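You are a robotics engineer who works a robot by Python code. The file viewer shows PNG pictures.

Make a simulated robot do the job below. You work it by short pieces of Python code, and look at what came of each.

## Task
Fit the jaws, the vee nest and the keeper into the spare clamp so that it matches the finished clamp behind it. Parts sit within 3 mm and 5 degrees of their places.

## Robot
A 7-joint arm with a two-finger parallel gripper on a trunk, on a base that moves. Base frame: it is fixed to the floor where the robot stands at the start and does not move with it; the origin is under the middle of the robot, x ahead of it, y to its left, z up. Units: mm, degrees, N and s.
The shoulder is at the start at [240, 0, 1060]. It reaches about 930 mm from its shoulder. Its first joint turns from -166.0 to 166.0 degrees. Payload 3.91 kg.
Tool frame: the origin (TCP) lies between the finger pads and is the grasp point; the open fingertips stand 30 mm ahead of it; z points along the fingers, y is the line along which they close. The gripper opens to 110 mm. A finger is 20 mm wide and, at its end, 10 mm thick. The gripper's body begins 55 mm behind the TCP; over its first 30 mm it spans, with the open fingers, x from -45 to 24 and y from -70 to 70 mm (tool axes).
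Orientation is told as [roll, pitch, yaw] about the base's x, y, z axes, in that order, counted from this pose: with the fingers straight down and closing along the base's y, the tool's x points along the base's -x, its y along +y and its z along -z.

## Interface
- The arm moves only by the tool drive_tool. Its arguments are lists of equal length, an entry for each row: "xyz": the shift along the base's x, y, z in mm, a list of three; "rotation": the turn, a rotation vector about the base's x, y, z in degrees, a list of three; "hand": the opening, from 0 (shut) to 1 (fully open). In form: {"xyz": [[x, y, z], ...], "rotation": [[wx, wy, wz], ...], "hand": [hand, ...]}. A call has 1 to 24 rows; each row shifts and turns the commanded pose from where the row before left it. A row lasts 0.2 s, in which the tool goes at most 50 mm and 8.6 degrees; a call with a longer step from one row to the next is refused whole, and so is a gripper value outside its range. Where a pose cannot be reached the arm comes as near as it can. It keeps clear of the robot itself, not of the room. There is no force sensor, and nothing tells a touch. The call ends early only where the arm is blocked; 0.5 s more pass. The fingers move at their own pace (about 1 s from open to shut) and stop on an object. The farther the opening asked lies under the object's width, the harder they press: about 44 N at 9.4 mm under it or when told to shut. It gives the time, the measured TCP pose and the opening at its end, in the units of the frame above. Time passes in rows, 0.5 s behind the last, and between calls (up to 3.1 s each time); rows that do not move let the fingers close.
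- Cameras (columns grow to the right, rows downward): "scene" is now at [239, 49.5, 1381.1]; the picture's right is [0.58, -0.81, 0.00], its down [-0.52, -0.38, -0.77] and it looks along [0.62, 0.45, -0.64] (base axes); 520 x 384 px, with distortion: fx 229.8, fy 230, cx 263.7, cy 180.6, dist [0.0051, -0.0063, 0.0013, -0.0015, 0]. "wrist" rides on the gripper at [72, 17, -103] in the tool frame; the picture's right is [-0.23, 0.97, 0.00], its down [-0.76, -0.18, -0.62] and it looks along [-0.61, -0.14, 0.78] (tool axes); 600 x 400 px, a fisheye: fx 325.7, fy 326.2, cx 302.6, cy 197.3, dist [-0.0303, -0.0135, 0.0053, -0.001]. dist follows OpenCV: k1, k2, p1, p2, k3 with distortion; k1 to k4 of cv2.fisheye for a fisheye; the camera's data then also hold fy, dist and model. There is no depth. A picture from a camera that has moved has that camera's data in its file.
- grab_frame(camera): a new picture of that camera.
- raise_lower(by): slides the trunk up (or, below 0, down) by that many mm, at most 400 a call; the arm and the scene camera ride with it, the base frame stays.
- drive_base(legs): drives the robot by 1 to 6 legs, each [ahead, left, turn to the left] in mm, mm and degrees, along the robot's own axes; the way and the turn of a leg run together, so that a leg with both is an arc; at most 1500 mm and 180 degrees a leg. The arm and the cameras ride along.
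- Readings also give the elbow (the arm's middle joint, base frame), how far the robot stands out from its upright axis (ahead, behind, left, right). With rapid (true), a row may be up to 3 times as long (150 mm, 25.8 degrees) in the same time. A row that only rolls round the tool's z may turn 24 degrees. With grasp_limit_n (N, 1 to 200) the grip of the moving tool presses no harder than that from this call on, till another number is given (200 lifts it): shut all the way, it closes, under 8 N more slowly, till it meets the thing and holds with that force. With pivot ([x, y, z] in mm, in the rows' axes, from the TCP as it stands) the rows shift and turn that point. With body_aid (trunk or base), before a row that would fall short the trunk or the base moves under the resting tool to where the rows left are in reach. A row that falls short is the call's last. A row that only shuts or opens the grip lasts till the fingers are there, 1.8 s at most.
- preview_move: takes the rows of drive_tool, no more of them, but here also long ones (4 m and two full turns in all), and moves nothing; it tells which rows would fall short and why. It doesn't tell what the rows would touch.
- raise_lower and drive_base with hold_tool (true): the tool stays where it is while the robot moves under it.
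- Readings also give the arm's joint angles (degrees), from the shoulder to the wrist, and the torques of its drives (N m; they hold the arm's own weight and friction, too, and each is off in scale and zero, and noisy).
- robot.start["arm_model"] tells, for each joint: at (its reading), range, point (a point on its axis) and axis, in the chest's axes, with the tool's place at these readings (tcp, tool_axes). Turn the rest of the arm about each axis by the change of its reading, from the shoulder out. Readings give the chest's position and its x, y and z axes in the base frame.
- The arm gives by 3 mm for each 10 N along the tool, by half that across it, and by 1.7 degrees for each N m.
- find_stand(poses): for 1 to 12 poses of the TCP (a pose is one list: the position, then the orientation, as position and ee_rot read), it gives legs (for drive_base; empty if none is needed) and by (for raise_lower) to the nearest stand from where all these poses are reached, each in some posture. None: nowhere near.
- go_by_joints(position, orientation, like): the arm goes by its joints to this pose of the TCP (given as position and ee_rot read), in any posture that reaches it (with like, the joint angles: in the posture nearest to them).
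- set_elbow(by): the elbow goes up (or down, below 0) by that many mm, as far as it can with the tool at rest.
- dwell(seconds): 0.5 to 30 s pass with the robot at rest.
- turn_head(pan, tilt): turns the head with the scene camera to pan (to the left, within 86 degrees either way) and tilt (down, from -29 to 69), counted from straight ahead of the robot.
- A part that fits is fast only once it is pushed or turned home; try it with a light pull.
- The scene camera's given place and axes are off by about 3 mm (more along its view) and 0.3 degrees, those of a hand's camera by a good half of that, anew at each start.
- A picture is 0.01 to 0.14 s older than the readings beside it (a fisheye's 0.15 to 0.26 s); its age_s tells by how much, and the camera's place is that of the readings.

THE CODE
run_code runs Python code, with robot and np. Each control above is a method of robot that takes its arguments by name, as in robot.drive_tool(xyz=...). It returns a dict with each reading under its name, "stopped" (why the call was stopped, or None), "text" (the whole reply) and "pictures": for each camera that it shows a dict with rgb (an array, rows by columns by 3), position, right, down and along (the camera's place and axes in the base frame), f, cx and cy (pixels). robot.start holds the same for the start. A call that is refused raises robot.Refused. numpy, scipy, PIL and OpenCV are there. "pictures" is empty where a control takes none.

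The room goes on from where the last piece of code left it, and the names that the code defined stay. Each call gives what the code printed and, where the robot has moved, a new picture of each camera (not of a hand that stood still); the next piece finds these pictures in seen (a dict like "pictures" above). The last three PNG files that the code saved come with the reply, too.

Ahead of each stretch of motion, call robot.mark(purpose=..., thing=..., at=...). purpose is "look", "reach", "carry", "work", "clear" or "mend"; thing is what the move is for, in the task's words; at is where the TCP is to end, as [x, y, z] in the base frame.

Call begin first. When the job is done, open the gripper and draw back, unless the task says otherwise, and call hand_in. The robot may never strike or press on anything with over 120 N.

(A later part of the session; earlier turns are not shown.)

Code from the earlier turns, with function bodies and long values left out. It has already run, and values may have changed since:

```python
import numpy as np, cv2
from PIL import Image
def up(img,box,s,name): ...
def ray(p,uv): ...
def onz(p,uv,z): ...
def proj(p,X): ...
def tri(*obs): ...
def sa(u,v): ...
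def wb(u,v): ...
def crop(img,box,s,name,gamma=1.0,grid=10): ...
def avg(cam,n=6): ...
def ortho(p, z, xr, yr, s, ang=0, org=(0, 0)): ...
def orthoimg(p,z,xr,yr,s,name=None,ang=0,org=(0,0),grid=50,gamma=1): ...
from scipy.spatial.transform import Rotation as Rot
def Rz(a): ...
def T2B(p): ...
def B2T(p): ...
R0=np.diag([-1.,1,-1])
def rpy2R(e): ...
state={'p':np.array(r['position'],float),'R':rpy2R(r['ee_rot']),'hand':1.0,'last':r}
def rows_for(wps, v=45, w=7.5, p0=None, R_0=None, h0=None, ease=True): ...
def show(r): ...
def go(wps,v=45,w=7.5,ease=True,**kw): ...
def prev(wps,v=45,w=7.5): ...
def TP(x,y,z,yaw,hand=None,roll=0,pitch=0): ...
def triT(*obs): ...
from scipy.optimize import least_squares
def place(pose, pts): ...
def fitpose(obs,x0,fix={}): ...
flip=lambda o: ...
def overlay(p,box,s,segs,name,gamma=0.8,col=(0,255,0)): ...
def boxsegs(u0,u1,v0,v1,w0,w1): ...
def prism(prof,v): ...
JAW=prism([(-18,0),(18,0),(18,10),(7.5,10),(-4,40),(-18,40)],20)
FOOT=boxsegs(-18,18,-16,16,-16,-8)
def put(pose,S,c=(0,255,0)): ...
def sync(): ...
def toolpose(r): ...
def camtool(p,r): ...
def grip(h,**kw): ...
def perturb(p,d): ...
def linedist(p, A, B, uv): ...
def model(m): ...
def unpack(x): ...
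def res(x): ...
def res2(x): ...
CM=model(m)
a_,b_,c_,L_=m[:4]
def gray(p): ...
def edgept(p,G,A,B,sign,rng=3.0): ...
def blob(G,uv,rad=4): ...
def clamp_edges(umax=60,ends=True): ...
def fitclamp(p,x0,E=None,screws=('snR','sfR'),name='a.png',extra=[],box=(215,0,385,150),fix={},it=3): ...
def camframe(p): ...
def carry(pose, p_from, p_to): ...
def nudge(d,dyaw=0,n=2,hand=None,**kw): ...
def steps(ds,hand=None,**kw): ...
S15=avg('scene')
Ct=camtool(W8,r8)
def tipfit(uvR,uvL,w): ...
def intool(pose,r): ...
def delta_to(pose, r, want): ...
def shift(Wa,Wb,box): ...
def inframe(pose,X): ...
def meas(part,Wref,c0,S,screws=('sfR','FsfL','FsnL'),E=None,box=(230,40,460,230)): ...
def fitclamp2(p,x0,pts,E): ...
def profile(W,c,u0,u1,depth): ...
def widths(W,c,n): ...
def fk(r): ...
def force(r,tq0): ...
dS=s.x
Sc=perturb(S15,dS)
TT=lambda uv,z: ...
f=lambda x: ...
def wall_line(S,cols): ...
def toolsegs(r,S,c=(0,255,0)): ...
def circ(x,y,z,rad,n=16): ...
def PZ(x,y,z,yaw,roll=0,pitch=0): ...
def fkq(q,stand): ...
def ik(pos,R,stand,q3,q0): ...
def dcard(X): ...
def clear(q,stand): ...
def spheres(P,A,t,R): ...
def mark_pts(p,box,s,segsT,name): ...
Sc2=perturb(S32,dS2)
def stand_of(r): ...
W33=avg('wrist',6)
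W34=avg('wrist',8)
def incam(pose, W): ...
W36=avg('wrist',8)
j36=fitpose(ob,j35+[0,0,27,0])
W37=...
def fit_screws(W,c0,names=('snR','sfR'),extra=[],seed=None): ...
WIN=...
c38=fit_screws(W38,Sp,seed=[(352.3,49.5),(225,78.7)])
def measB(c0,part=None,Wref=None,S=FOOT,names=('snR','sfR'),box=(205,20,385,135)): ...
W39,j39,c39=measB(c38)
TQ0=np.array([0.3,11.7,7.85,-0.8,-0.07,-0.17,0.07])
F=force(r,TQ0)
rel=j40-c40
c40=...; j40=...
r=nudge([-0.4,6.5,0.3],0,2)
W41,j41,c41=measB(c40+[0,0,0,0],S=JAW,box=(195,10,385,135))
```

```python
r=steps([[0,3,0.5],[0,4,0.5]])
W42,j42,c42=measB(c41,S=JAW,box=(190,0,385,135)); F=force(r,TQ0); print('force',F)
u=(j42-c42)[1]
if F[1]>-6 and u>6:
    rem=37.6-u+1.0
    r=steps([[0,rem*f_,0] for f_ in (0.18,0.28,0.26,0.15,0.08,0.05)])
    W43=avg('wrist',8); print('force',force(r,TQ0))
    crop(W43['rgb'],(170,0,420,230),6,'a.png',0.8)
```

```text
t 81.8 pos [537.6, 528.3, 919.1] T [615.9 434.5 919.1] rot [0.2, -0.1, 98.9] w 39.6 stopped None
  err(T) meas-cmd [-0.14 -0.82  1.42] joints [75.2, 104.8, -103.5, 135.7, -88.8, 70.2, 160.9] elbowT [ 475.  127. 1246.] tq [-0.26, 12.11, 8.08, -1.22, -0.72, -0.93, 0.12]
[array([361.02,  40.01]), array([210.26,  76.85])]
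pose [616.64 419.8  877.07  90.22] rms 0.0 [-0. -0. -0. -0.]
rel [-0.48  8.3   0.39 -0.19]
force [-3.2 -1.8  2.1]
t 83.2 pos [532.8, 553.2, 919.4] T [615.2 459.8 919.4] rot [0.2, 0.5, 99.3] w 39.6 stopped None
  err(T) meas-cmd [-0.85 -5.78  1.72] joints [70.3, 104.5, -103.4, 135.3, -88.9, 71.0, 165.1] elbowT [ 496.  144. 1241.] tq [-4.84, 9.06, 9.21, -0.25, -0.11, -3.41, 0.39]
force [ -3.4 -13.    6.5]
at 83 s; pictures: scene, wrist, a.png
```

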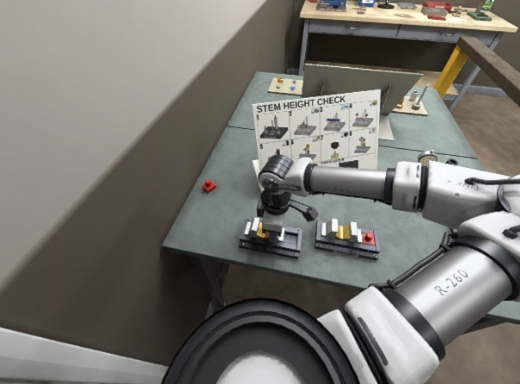

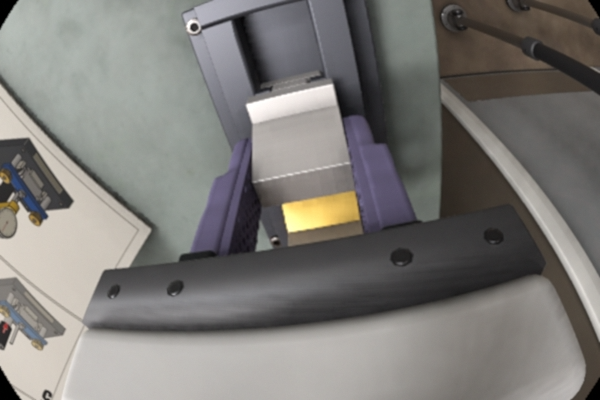

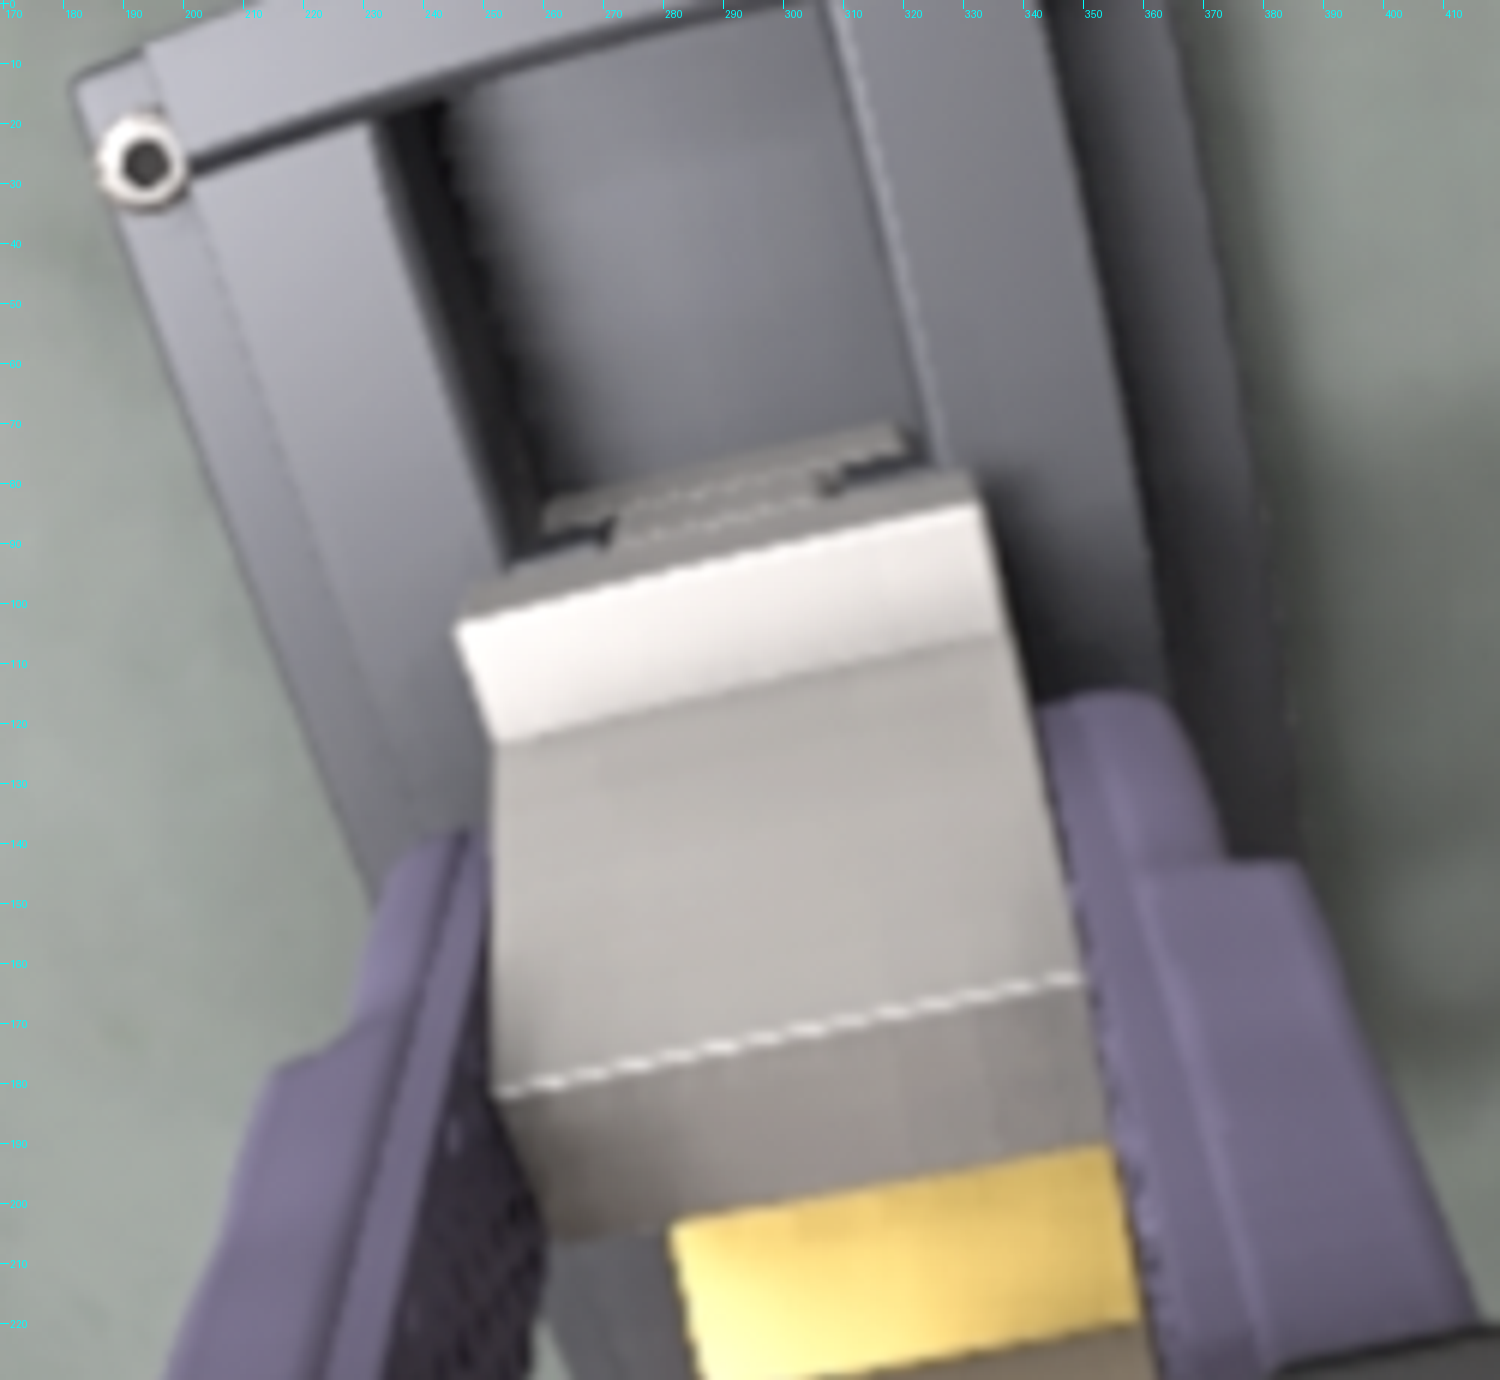

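```python
c43=fitpose([(W43,CM['sfR'],blob(gray(W43),(194,27),2)),(W43,CM['sfL'],(275,240)),(W43,(-a_-.4,-b_,0),(231,19)),(W43,(10,b_,0),(322.5,60))][:3],c42)
print('jaw B rel',(carry(j36,W36,W43)-c43).round(2))
S43=avg('scene',6)
ims=[crop(W['rgb'],bx,11,None,0.8,5) for W,bx in((W33,(115,138,175,198)),(W34,(90,180,150,240)),(W36,(75,213,135,273)))]
im=Image.new('RGB',(660*3,660)); [im.paste(q,(660*i,0)) for i,q in enumerate(ims)]; im.save('a.png')
crop(S15['rgb'],(100,230,220,384),7,'b.png',0.5,10)
crop(W37['rgb'],(120,0,270,100),9,'c.png',0.8,5)
dS3=np.r_[Rz(11.7)@dS[:3],Rz(11.7)@dS[3:]]
for S,cols in((Sc,range(10,120,15)),(perturb(S43,dS3),range(120,230,15)),(Sc2,range(190,270,15))):
    print(B2T(S['position']).round(1),wall_line(S,cols).round(4))
```

```text
pose [616.23 413.61 872.32  89.99] rms 0.51 [ 0.9 -0.3  0.   0.2 -0.8  0.2]
jaw B rel [  -0.99   36.79    3.32 -179.83]
[ 279.4  328.6 1368.1] [-0.4839 -0.4801 -0.4897 -0.4849 -0.4861 -0.4907 -0.491  -0.4917]
[ 294.2  417.  1468.6] [-0.8903 -0.8889 -0.8918 -0.8918 -0.8936 -0.8937 -0.8946]
[ 408.3  443.3 1467.6] [-1.1553 -1.0979 -1.1746 -1.5478 -1.945  -3.4896]
at 83 s; pictures: a.png, b.png, c.png
```

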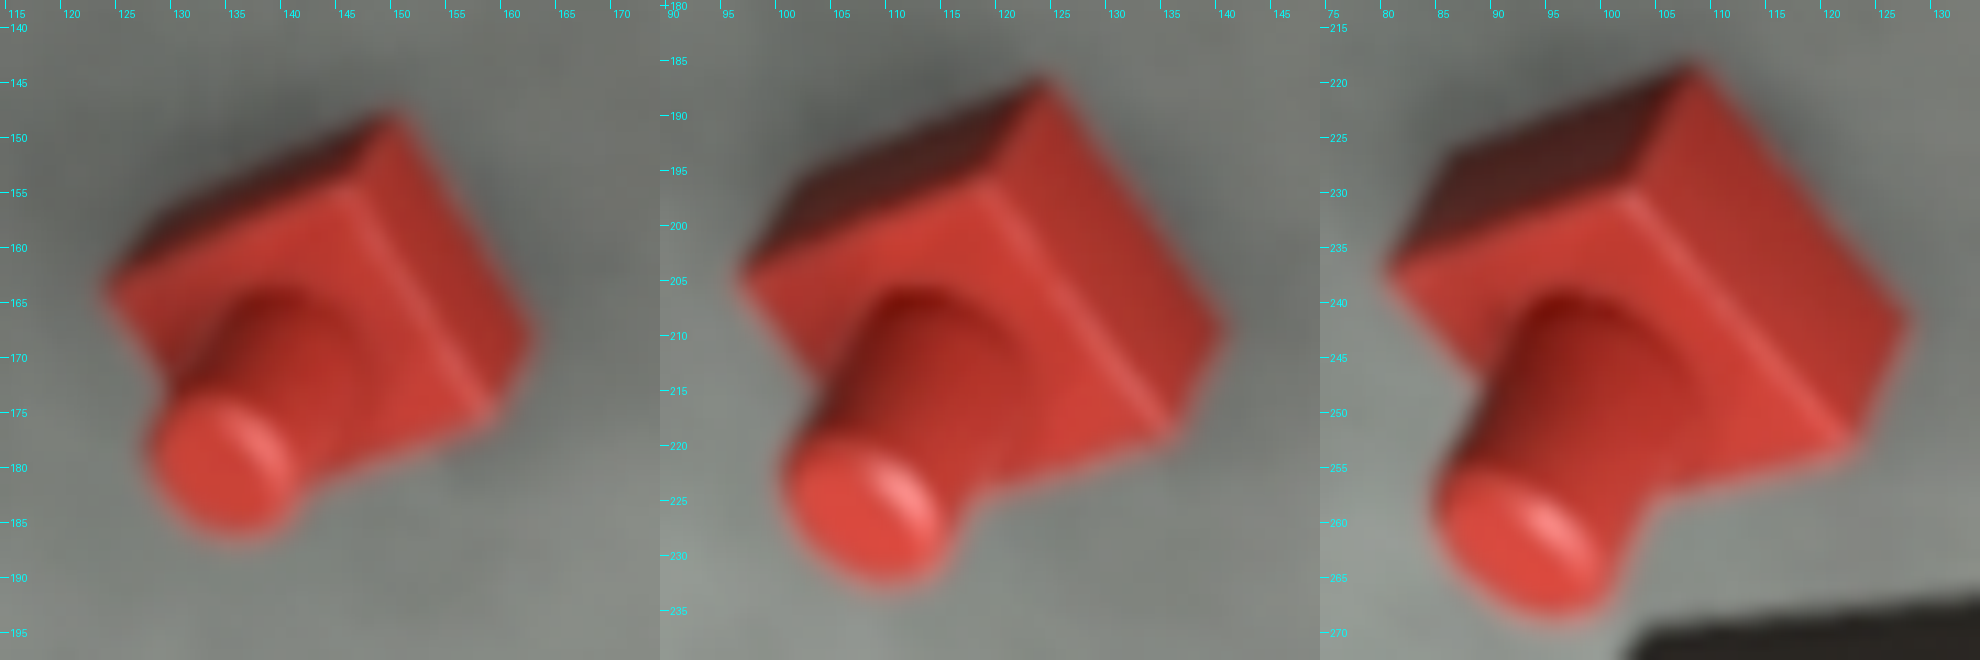

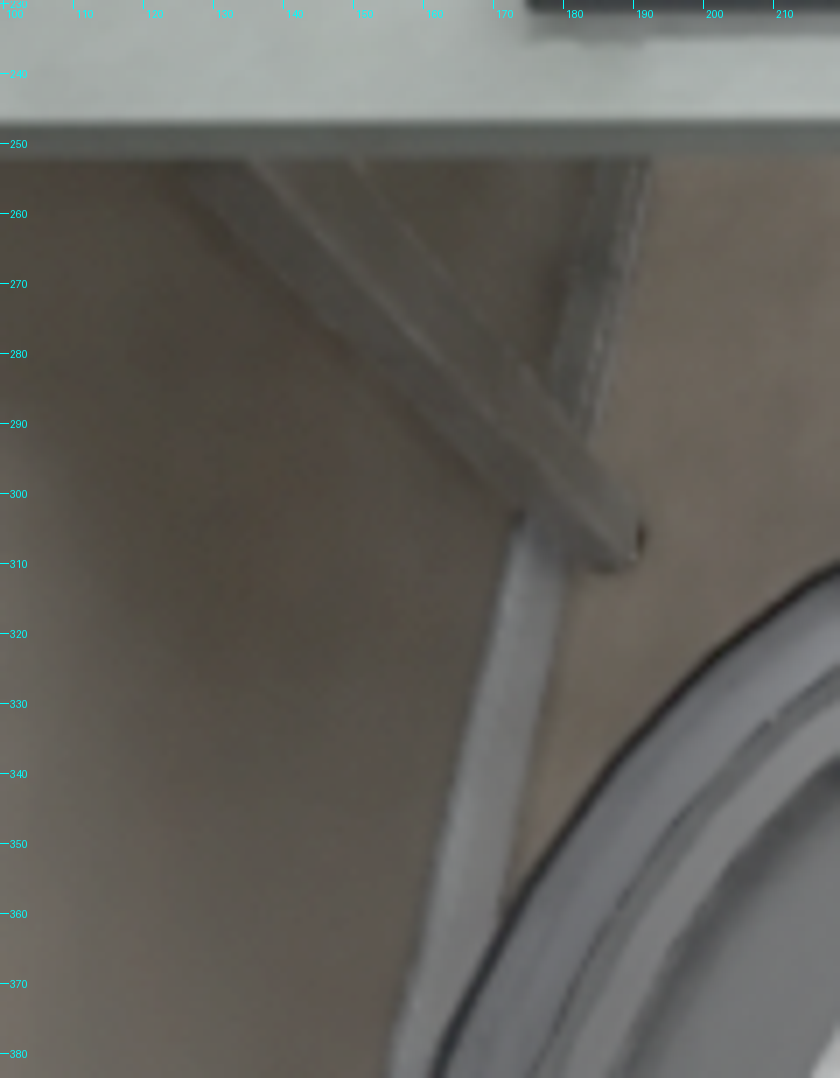

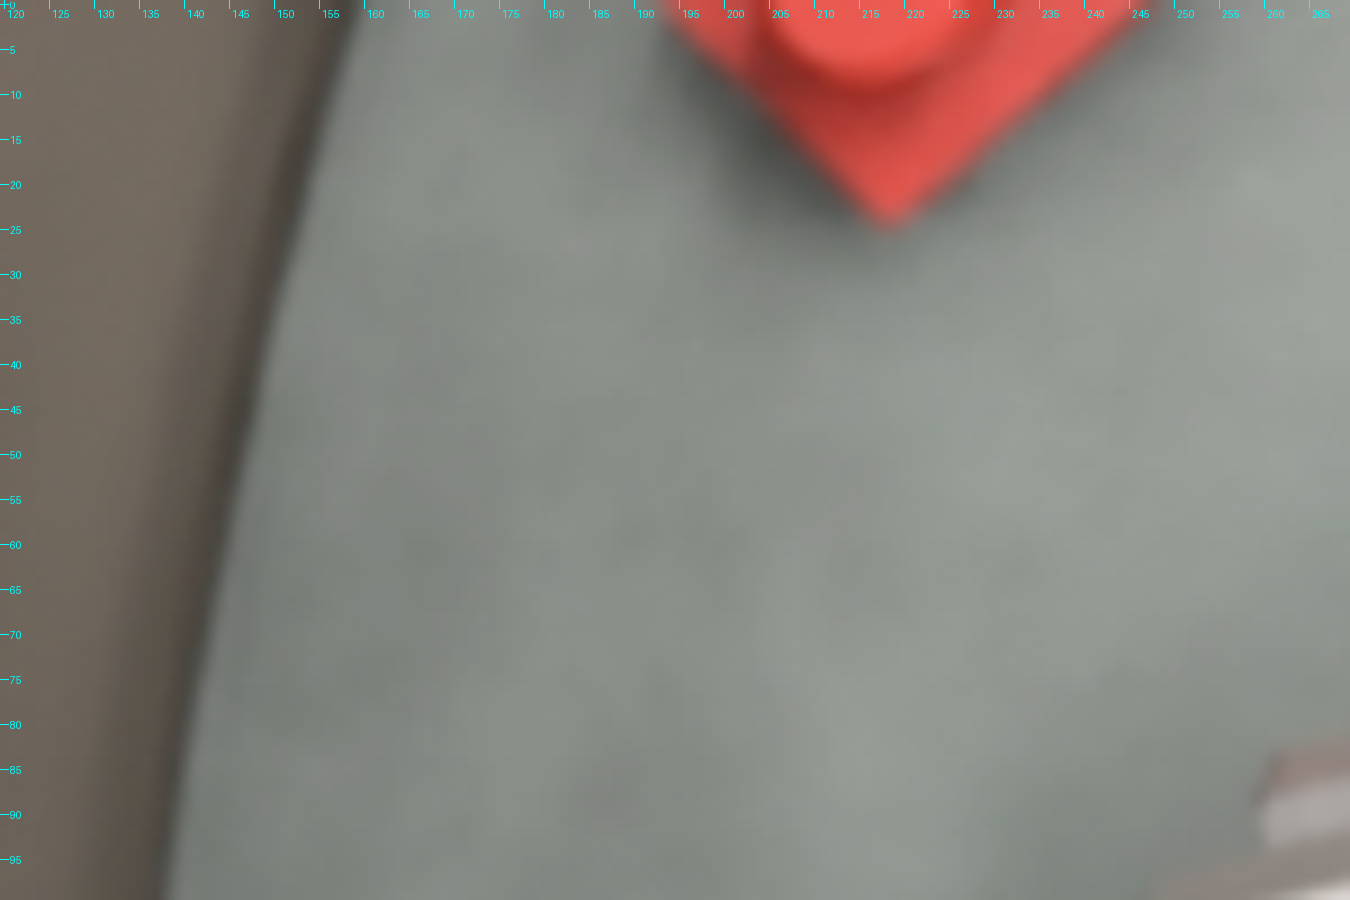

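```python
print('baseboard',B2T(onz(Sc,[(180.5,315),(171.3,360)],0)).round(0))
# keeper frame: u = long axis (azimuth about -26), v left of it, w=0 at the plate's top
KO=[(W33,(1,1,0),(123.3,163.5)),(W33,(1,-1,0),(146,154.3)),(W33,(-1,-1,0),(159.5,176.3)),(W33,(1,-1,-1),(150.5,147)),(W33,(-1,-1,-1),(163.7,168)),(W33,(1,1,-1),(129,156.7)),(W33,'k',(135,180.3)),
(W34,(1,1,0),(96,204.3)),(W34,(1,-1,0),(119,195.7)),(W34,(-1,-1,0),(136.7,219.7)),(W34,(1,-1,-1),(124.7,185.7)),(W34,(-1,-1,-1),(141.3,209)),(W34,(1,1,-1),(102.7,195)),(W34,'k',(108.3,226.3)),
(W36,(1,1,0),(80,237)),(W36,(1,-1,0),(102.7,230)),(W36,(-1,-1,0),(123.3,254)),(W36,(1,-1,-1),(108.7,217.7)),(W36,(-1,-1,-1),(128.7,241.5)),(W36,(1,1,-1),(86.3,226.3)),(W36,'k',(93,262)),(W37,(-1,-1,0),(218.3,25.5))]
Ws=[W33,W34,W36,W37]
def f(x):
    out=[]
    for W,pt,uv in KO:
        i=[k for k in range(4) if Ws[k] is W][0]
        q=(0,0,x[7]) if isinstance(pt,str) else np.array(pt)*x[4:7]
        out.append((proj(perturb(W,np.r_[x[8+3*i:11+3*i],0,0,0]),place(x[:4],q))[0]-uv)/.4)
    return np.r_[np.concatenate(out),x[8:]/1.5,(x[2]-x[6]-847.5)/1]
s=least_squares(f,np.r_[760,715,862.5,-26,18,16,15,24,np.zeros(12)]); print(s.x[:8].round(2),s.x[8:].round(1),(s.fun*.4).round(1)); K0=s.x[:4]
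st=stand_of(state['last']); q0=np.array(state['last']['joint angles'])
def tiltR(yaw,tilt): return Rz(yaw)@Rot.from_euler('y',-tilt,degrees=True).as_matrix()@R0
print((tiltR(0,20)@[0,0,-1]).round(2),(tiltR(0,20)@[1,0,0]).round(2))
def boxpts():
    P=[(x,y,z) for x in(-24,24) for y in(-58,58) for z in(-65,-100)]+[(x,y,-55) for x in(-20,20) for y in(-58,58)]+[(-45,y,z) for y in(-22,22) for z in(-55,-100)]
    return np.array(P,float)
for yaw in(135,145,154):
  for tilt in(15,20,25):
    R=tiltR(yaw,tilt); tcp=np.array([K0[0],K0[1],K0[2]+15])-R@[0,0,22]
    q,e=ik(tcp,R,st,-95,np.array([30,100,-95,100,-80,80,120.])); 
    Rc=tiltR(yaw-(K0[3]+90),tilt); tc=np.array([615,413,876+15])-Rc@[0,0,22]; qc,ec=ik(tc,Rc,st,-100,q0)
    print(yaw,tilt,'wall gap body',round(771-(tcp+boxpts()@R.T)[:,1].max()),clear(q,st),q.round(),round(e,1),'| clamp',qc.round(),round(ec,1))
```

```text
baseboard [[553. 765.   0.]
 [367. 764.   0.]]
[743.36 716.7  859.13  60.58  16.5   18.75  16.15  21.22] [-10.1   3.5   8.8  -5.7   4.    5.   -3.3   3.2   2.6  19.1 -10.6  -6.2] [ 0.2  0.2 -0.3 -0.1 -0.1 -0.   0.2  0.1 -0.   0.7 -0.3 -0.2 -0.6 -0.
  0.3  0.1 -0.2  0.1 -0.5 -0.1  0.3  0.3  0.2  0.4 -0.2 -0.1 -0.4 -0.5
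  0.2  0.2 -0.4 -0.2 -0.3 -0.1  0.3  0.3 -0.2  0.4  0.5 -0.3 -0.3 -0.1
  1.  -0.7 -2.7  0.9  2.4 -1.5  1.1  1.3 -0.9  0.9  0.7  5.1 -2.8 -1.7
 -1.8]
[-0.34  0.    0.94] [-0.94  0.   -0.34]
135 15 wall gap body 13 (41, 'cam', 9, 'body') [ 29.  85. -95.  88. -81.  79. 114.] 0.0 | clamp [ 117.  124. -100.  145.  -39.   28.  172.] 96.6
135 20 wall gap body 18 (34, 'cam', 15, 'body') [ 30.  84. -95.  86. -76.  77. 110.] 0.0 | clamp [ 119.  124. -100.  147.  -40.   25.  172.] 97.9
135 25 wall gap body 23 (30, 'cam', 20, 'body') [ 31.  84. -95.  84. -72.  76. 106.] 0.0 | clamp [ 126.    0. -100.  147. -164.  115.  172.] 63.6
145 15 wall gap body 6 (51, 'cam', 2, 'body') [ 27.  85. -95.  85. -80.  81. 103.] 0.0 | clamp [ 113.  124. -100.  143.  -44.   31.  172.] 90.8
145 20 wall gap body 11 (47, 'cam', 6, 'body') [ 28.  85. -95.  83. -75.  81.  99.] 0.0 | clamp [ 123.    3. -100.  147. -164.  115.  172.] 43.9
145 25 wall gap body 15 (44, 'wrist', 10, 'body') [ 28.  84. -95.  80. -70.  81.  96.] 0.0 | clamp [ 123.    3. -100.  147. -164.  115.  172.] 43.2
154 15 wall gap body 2 (64, 'cam', -5, 'body') [ 26.  85. -95.  83. -79.  83.  94.] 0.0 | clamp [ 119.    7. -100.  146. -164.  115.  172.] 44.2
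154 20 wall gap body 5 (63, 'cam', -2, 'body') [ 26.  85. -95.  80. -74.  84.  90.] 0.0 | clamp [ 120.    6. -100.  147. -164.  115.  172.] 32.2
154 25 wall gap body 8 (48, 'fore', 2, 'body') [ 25.  84. -95.  76. -70.  85.  87.] 0.0 | clamp [ 120.    5. -100.  147. -164.  115.  172.] 35.0
at 83 s; pictures: none, as the robot has not moved
```

```python
# relabel so that u is the long axis (azimuth about -29): old (a,b) -> (-b,a)
KO2=[(W,pt if isinstance(pt,str) else (-pt[1],pt[0],pt[2]),uv) for W,pt,uv in KO[:-1]]+[(W37,(-1,-1,0),(218.3,25.5))]
KO=KO2
s=least_squares(f,np.r_[760,715,862.5,-28,18,16,15,24,np.zeros(12)]); print(s.x[:8].round(2),s.x[8:].round(1),(s.fun*.4).round(1)); K0=s.x[:4]
for yaw in(122,130,138):
  for tilt in(14,18,22):
    R=tiltR(yaw,tilt); tcp=np.array([K0[0],K0[1],K0[2]+15])-R@[0,0,21]
    q,e=ik(tcp,R,st,-95,np.array([30,100,-95,100,-80,80,120.])); 
    Rc=tiltR(yaw+(90-K0[3]),tilt); tc=np.array([615,413,876+15])-Rc@[0,0,21]; qc,ec=ik(tc,Rc,st,-100,np.array([60,105,-100,125,-85,75,10.]))
    print(yaw,tilt,'wall gap body',round(771-(tcp+boxpts()@R.T)[:,1].max()),clear(q,st),q.round(),round(e,1),'| clamp',qc.round(),round(ec,1),clear(qc,st))
```

```text
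[758.93 712.02 862.74 -29.13  18.21  15.89  15.59  20.43] [-2.9  0.2  2.8 -0.3  0.5 -0.1  1.2 -0.4 -1.4  2.  -0.3 -0.5] [ 0.3  0.2 -0.2 -0.2  0.  -0.2  0.3  0.   0.1  0.5 -0.2 -0.1 -0.5 -0.1
  0.2  0.2 -0.1  0.  -0.2 -0.2  0.4  0.2  0.4  0.3 -0.3  0.  -0.4 -0.5
  0.1  0.3 -0.4 -0.3 -0.1 -0.1  0.3  0.1  0.1  0.3  0.4 -0.3 -0.3 -0.
  0.1 -0.1 -0.8  0.1  0.7 -0.1  0.1 -0.   0.3 -0.1 -0.4  0.5 -0.1 -0.1
 -0.1]
122 14 wall gap body 26 (30, 'cam', 23, 'body') [ 30.  86. -95.  88. -83.  76. 126.] 0.0 | clamp [  70.   92. -100.  130.  -92.   95.   11.] 0.0 (110, 'cam', 238, 'cam')
122 18 wall gap body 31 (22, 'cam', 29, 'body') [ 32.  85. -95.  88. -80.  74. 123.] 0.0 | clamp [  68.   91. -100.  129.  -92.   99.   12.] 0.0 (102, 'cam', 232, 'cam')
122 22 wall gap body 36 (16, 'cam', 34, 'body') [ 33.  84. -95.  87. -77.  73. 121.] 0.0 | clamp [  65.   89. -100.  127.  -92.  104.   13.] 0.0 (93, 'cam', 225, 'cam')
130 14 wall gap body 20 (31, 'cam', 17, 'body') [ 29.  86. -95.  86. -82.  78. 117.] 0.0 | clamp [  70.   92. -100.  132.  -94.   95.    4.] 0.0 (119, 'cam', 229, 'cam')
130 18 wall gap body 25 (25, 'cam', 22, 'body') [ 30.  85. -95.  85. -78.  77. 114.] 0.0 | clamp [  67.   90. -100.  130.  -94.  100.    6.] 0.0 (112, 'cam', 222, 'cam')
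130 22 wall gap body 29 (21, 'cam', 26, 'body') [ 31.  85. -95.  84. -74.  76. 112.] 0.0 | clamp [  65.   89. -100.  129.  -95.  105.    7.] 0.0 (104, 'cam', 215, 'cam')
138 14 wall gap body 14 (37, 'cam', 10, 'body') [ 28.  86. -95.  84. -80.  80. 109.] 0.0 | clamp [  70.   92. -100.  133.  -96.   96.   -3.] 0.0 (130, 'cam', 222, 'cam')
138 18 wall gap body 18 (34, 'cam', 15, 'body') [ 29.  85. -95.  83. -77.  79. 106.] 0.0 | clamp [  68.   90. -100.  132.  -97.  100.   -1.] 0.0 (124, 'cam', 214, 'cam')
138 22 wall gap body 23 (32, 'cam', 19, 'body') [ 29.  85. -95.  81. -73.  79. 103.] 0.0 | clamp [  65.   88. -100.  130.  -98.  105.    1.] 0.0 (118, 'cam', 208, 'cam')
at 83 s; pictures: none, as the robot has not moved
```

```python
robot.mark(purpose="clear",thing="second jaw",at=T2B([615,460,975]).tolist())
dd=T2B([0,-4.5,1])
r=robot.drive_tool(xyz=[dd.tolist(),[0,0,0]],rotation=[[0,0,0]]*2,hand=[0,0.54]); state.update(p=state['p']+dd,hand=0.54,last=r); show(r)
W44=avg('wrist',6)
pT=B2T(state['p'])
ax=np.array([np.cos(np.radians(-50)),np.sin(np.radians(-50)),0])
GK=np.array([K0[0],K0[1],862.7+37.5])+4*ax
robot.mark(purpose="reach",thing="keeper",at=T2B(GK).tolist())
wps=[TP(pT[0],pT[1],962,90,0.54),TP(635,510,985,100,0.5,pitch=-4),TP(725,660,975,124,0.4,pitch=-13),TP(*(GK+[0,-3,42]),130,0.38,pitch=-15)]
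prev(wps,v=40)
r=go(wps,v=40)
print(clear(np.array(r['joint angles']),stand_of(r)))
W45=avg('wrist',8); r45=r; S45=avg('scene',6)
KEEP=boxsegs(-18.2,18.2,-16,16,-15.6,0)
overlay(W45,(220,50,390,200),8,put(K0,KEEP)+put(K0,circ(0,0,23,8)),'a.png',0.8)
crop(S45['rgb'],(170,130,330,270),8,'b.png',0.8)
```

```text
t 84.3 pos [532.2, 554.6, 917.3] T [614.8 461.3 917.3] rot [-0.2, -0.1, 99.3] w 59.6 stopped None
  err(T) meas-cmd [-1.22  0.2  -1.38] joints [70.6, 104.3, -103.6, 135.5, -89.5, 70.4, 165.2] elbowT [ 494.  140. 1242.] tq [0.56, 11.66, 7.56, 0.06, -0.19, -0.27, 0.07]
10 every row is in reach
t 86.7 pos [636.8, 818.5, 943.0] T [760.7 704.8 943. ] rot [-0.1, -15.1, 139.1] w 42.0 stopped None
  err(T) meas-cmd [-0.8  -1.12  0.8 ] joints [30.8, 92.7, -95.9, 88.0, -73.5, 77.0, 116.9] elbowT [ 632.  343. 1175.] tq [-0.9, 18.25, 9.54, -0.43, 0.22, -0.25, 0.11]
(23, 'cam', 25, 'body')
at 87 s; pictures: scene, wrist, a.png, b.png
```

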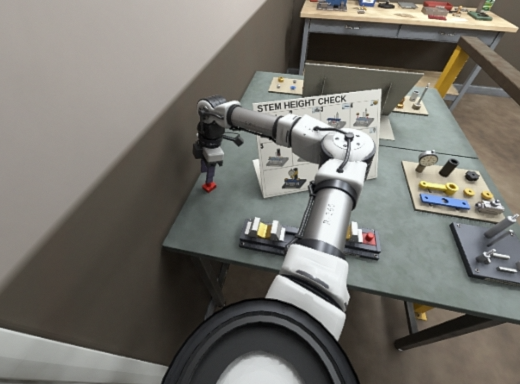

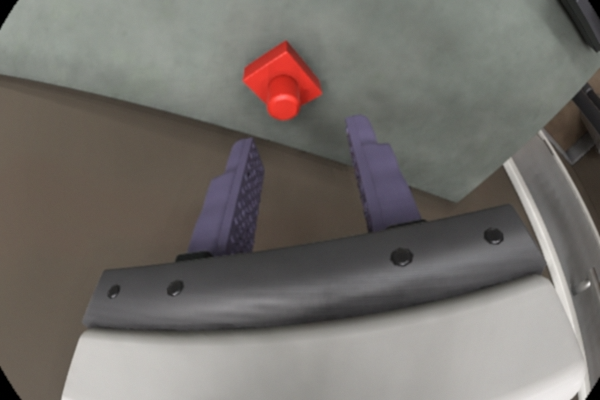

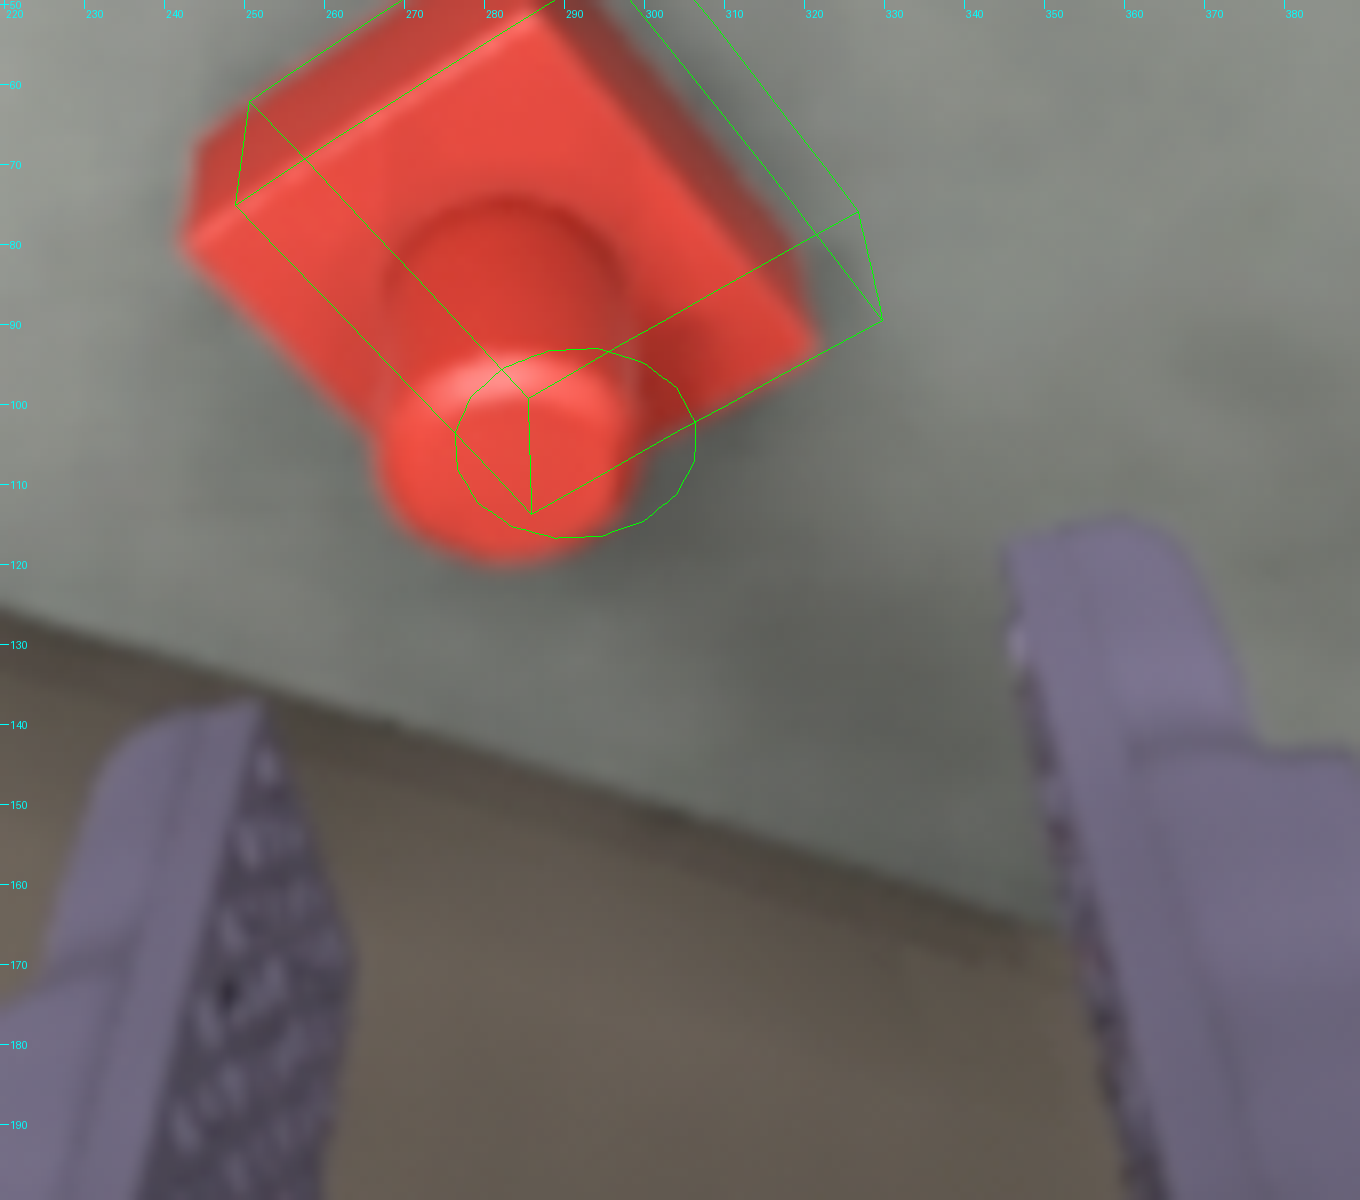

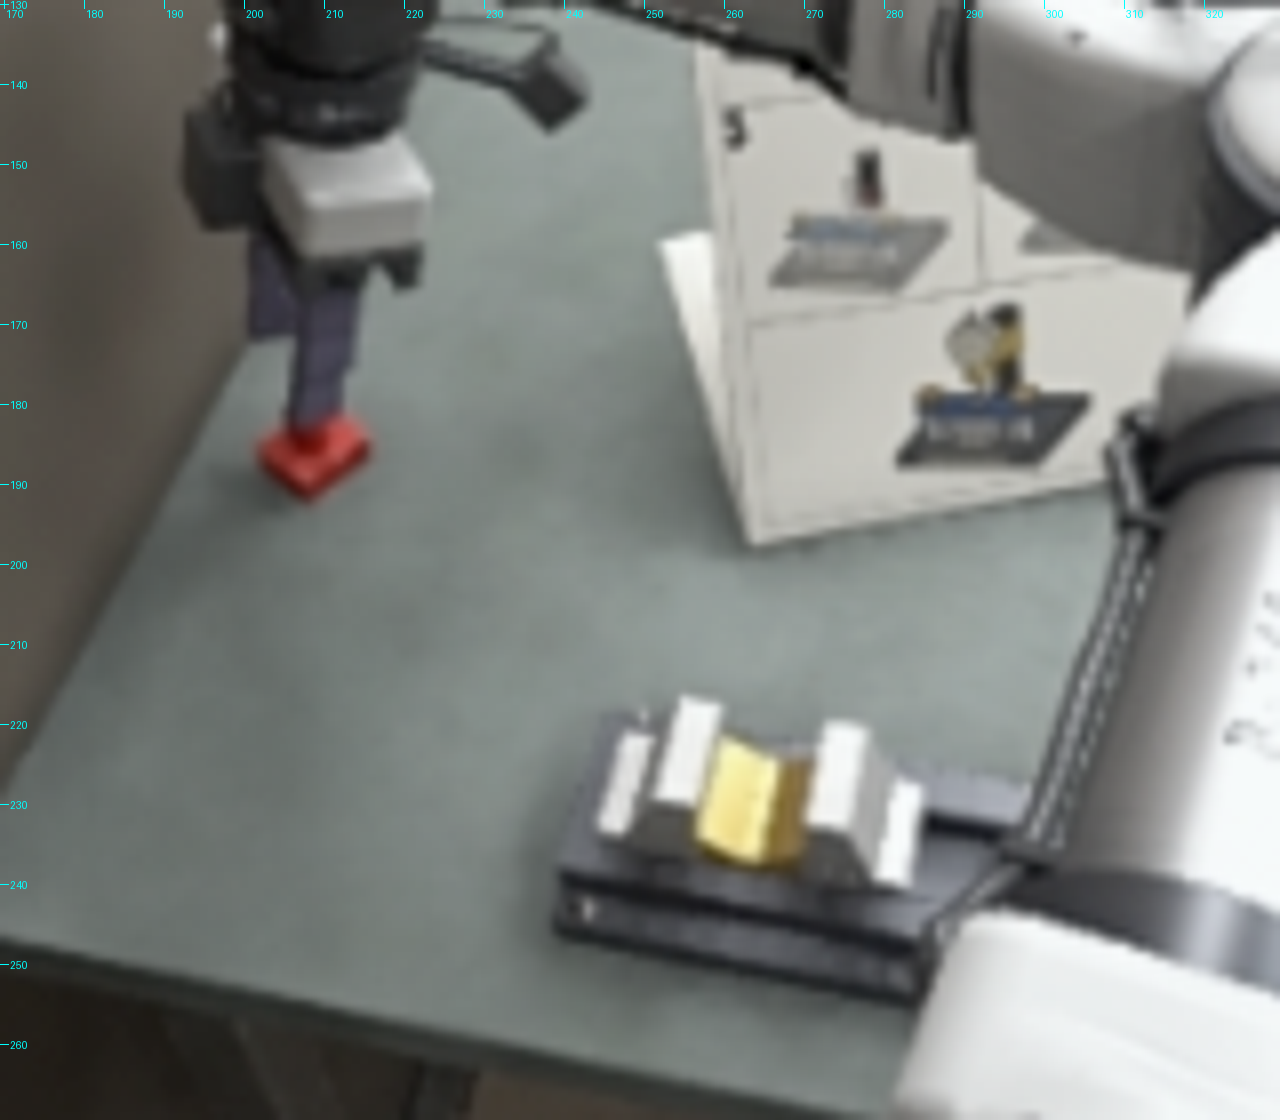

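```python
crop(W45['rgb'],(235,32,335,127),13,'a.png',0.8,5)
```

```text
at 87 s; pictures: a.png
```

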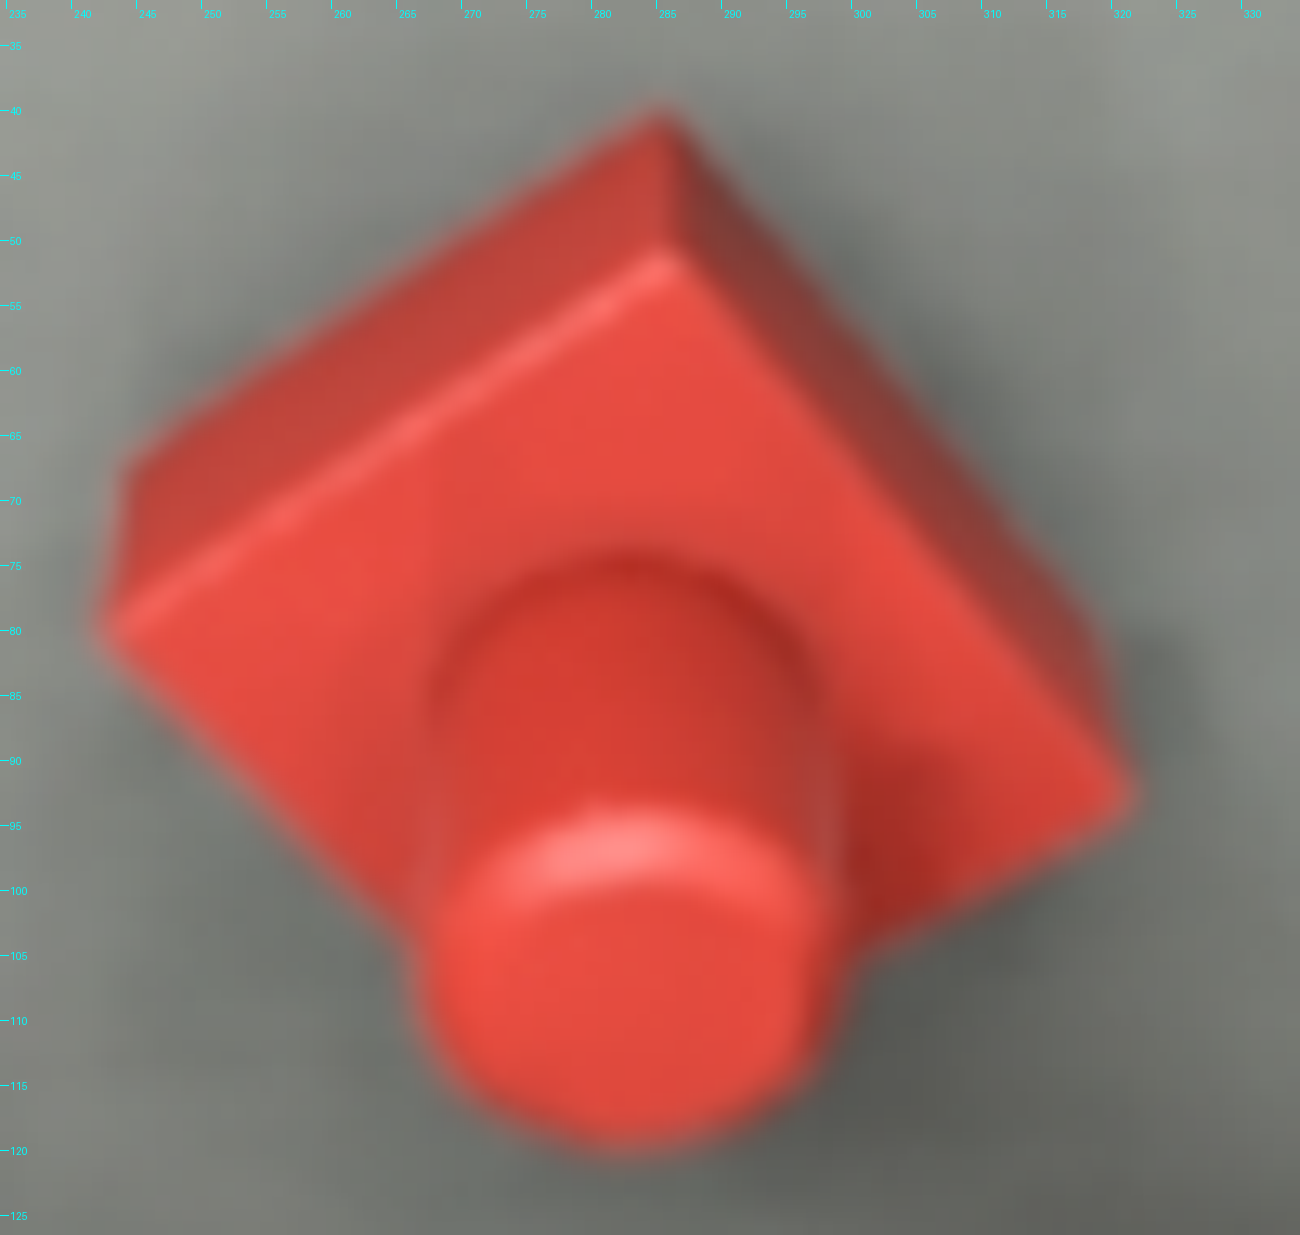

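```python
def fitkeeper(W,obs,x0,dims=(18.2,16,15.5,23)):
    def f(x): return np.concatenate([proj(W,place(x[:4],(0,0,x[6]) if isinstance(pt,str) else np.array(pt)*[x[4],dims[1],x[5]]))[0]-uv for pt,uv in obs]+[[(x[4]-dims[0])/1,(x[5]-dims[2])/1,(x[6]-dims[3])/3]])
    s=least_squares(f,np.r_[x0,dims[0],dims[2],dims[3]]); print('keeper',s.x.round(2),s.fun.round(1)); return s.x
kx=fitkeeper(W45,[((1,-1,0),(286,51)),((1,-1,-1),(285.7,39.3)),((1,1,0),(241.5,80)),((1,1,-1),(244,67.5)),((-1,-1,0),(322.7,93)),((-1,-1,-1),(319,79.5)),('k',(282.5,109.5))],K0)
k45=kx[:4]
print('table edge',B2T(onz(W45,[(220,126),(300,150.5),(350,166)],k45[2]-15.5)).round(1))
o,Rc=camframe(W45); oc,Rt=camframe(Ct); Rtool=Rc@np.linalg.inv(Rt); ttool=o-Rtool@oc
cur=B2T(ttool+Rtool@[0,-0.8,0]); print('tool from camera',cur.round(1))
GK=np.array([k45[0],k45[1],k45[2]+37.5])+4*ax; d=GK-cur; print('delta',d.round(2))
qq,e=ik(B2T(r45['position'])+d,tiltR(130,15),st,-96,np.array(r45['joint angles'])); print(clear(qq,st))
overlay(W45,(235,32,335,127),10,put(k45,boxsegs(-kx[4],kx[4],-16,16,-kx[5],0))+put(k45,circ(0,0,kx[6]-1.5,9))+put(k45,circ(0,0,0,9)),'a.png',0.8)
```

```text
keeper [761.39 717.36 861.63 -28.35  18.23  15.44  22.82] [ 0.1 -0.3 -0.1 -0.1  0.1  0.4 -0.1 -0.1 -0.8  0.1  0.4  0.1  0.4  0.
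  0.  -0.1 -0.1]
table edge [[783.9 775.  846.1]
 [719.6 775.1 846.1]
 [673.6 774.2 846.1]]
tool from camera [759.1 706.2 942.1]
delta [  4.87   8.1  -42.93]
(33, 'cam', 13, 'body')
at 87 s; pictures: a.png
```

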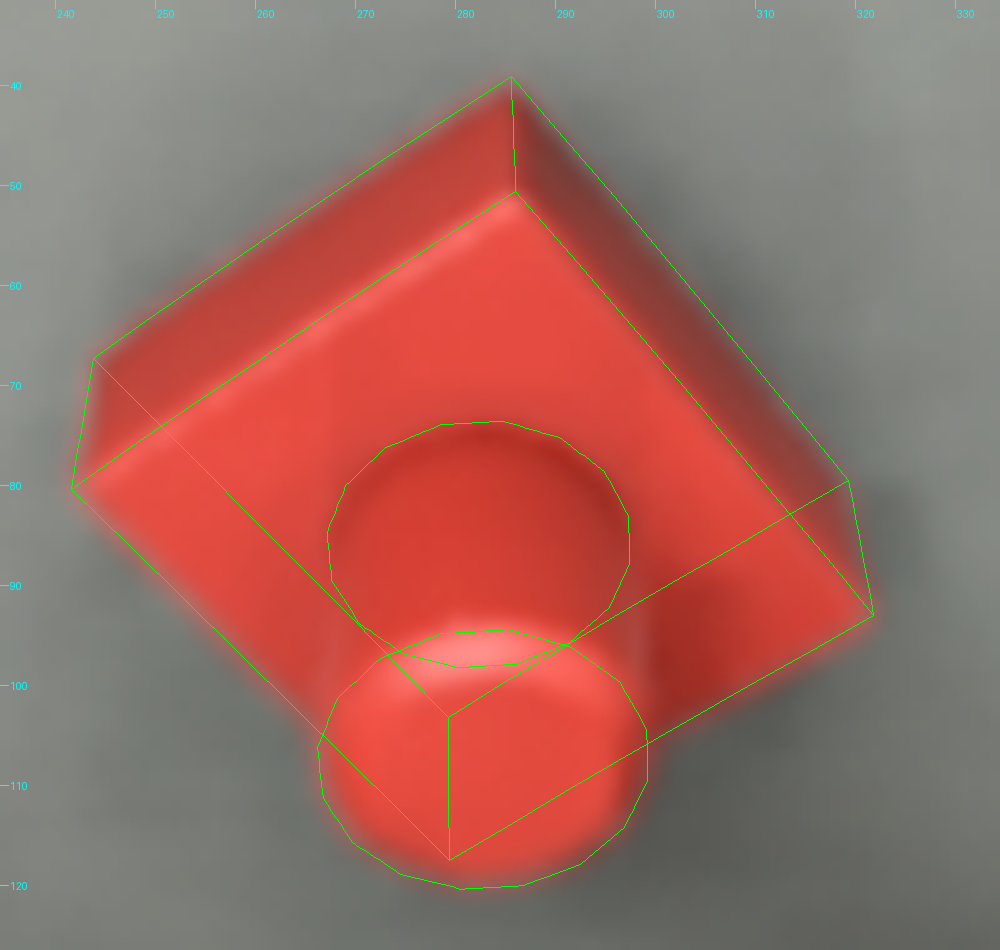

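```python
p0=B2T(state['p'])
r=go([TP(*(p0+[d[0],d[1]-1,-18]),130,0.33,pitch=-15),TP(*(p0+d+[0,0,0.5]),130,0.29,pitch=-15)],v=14)
W46=avg('wrist',8); r46=r
crop(W46['rgb'],(230,70,370,195),10,'a.png',0.8,5)
```

```text
t 88.3 pos [640.6, 828.0, 899.9] T [766.  713.6 899.9] rot [0.1, -15.3, 139.2] w 32.1 stopped None
  err(T) meas-cmd [-0.38 -0.47  0.13] joints [28.6, 89.5, -98.8, 85.0, -75.8, 74.3, 115.6] elbowT [ 635.  355. 1151.] tq [0.33, 18.38, 9.48, 0.13, 0.15, -0.31, 0.06]
at 88 s; pictures: scene, wrist, a.png
```

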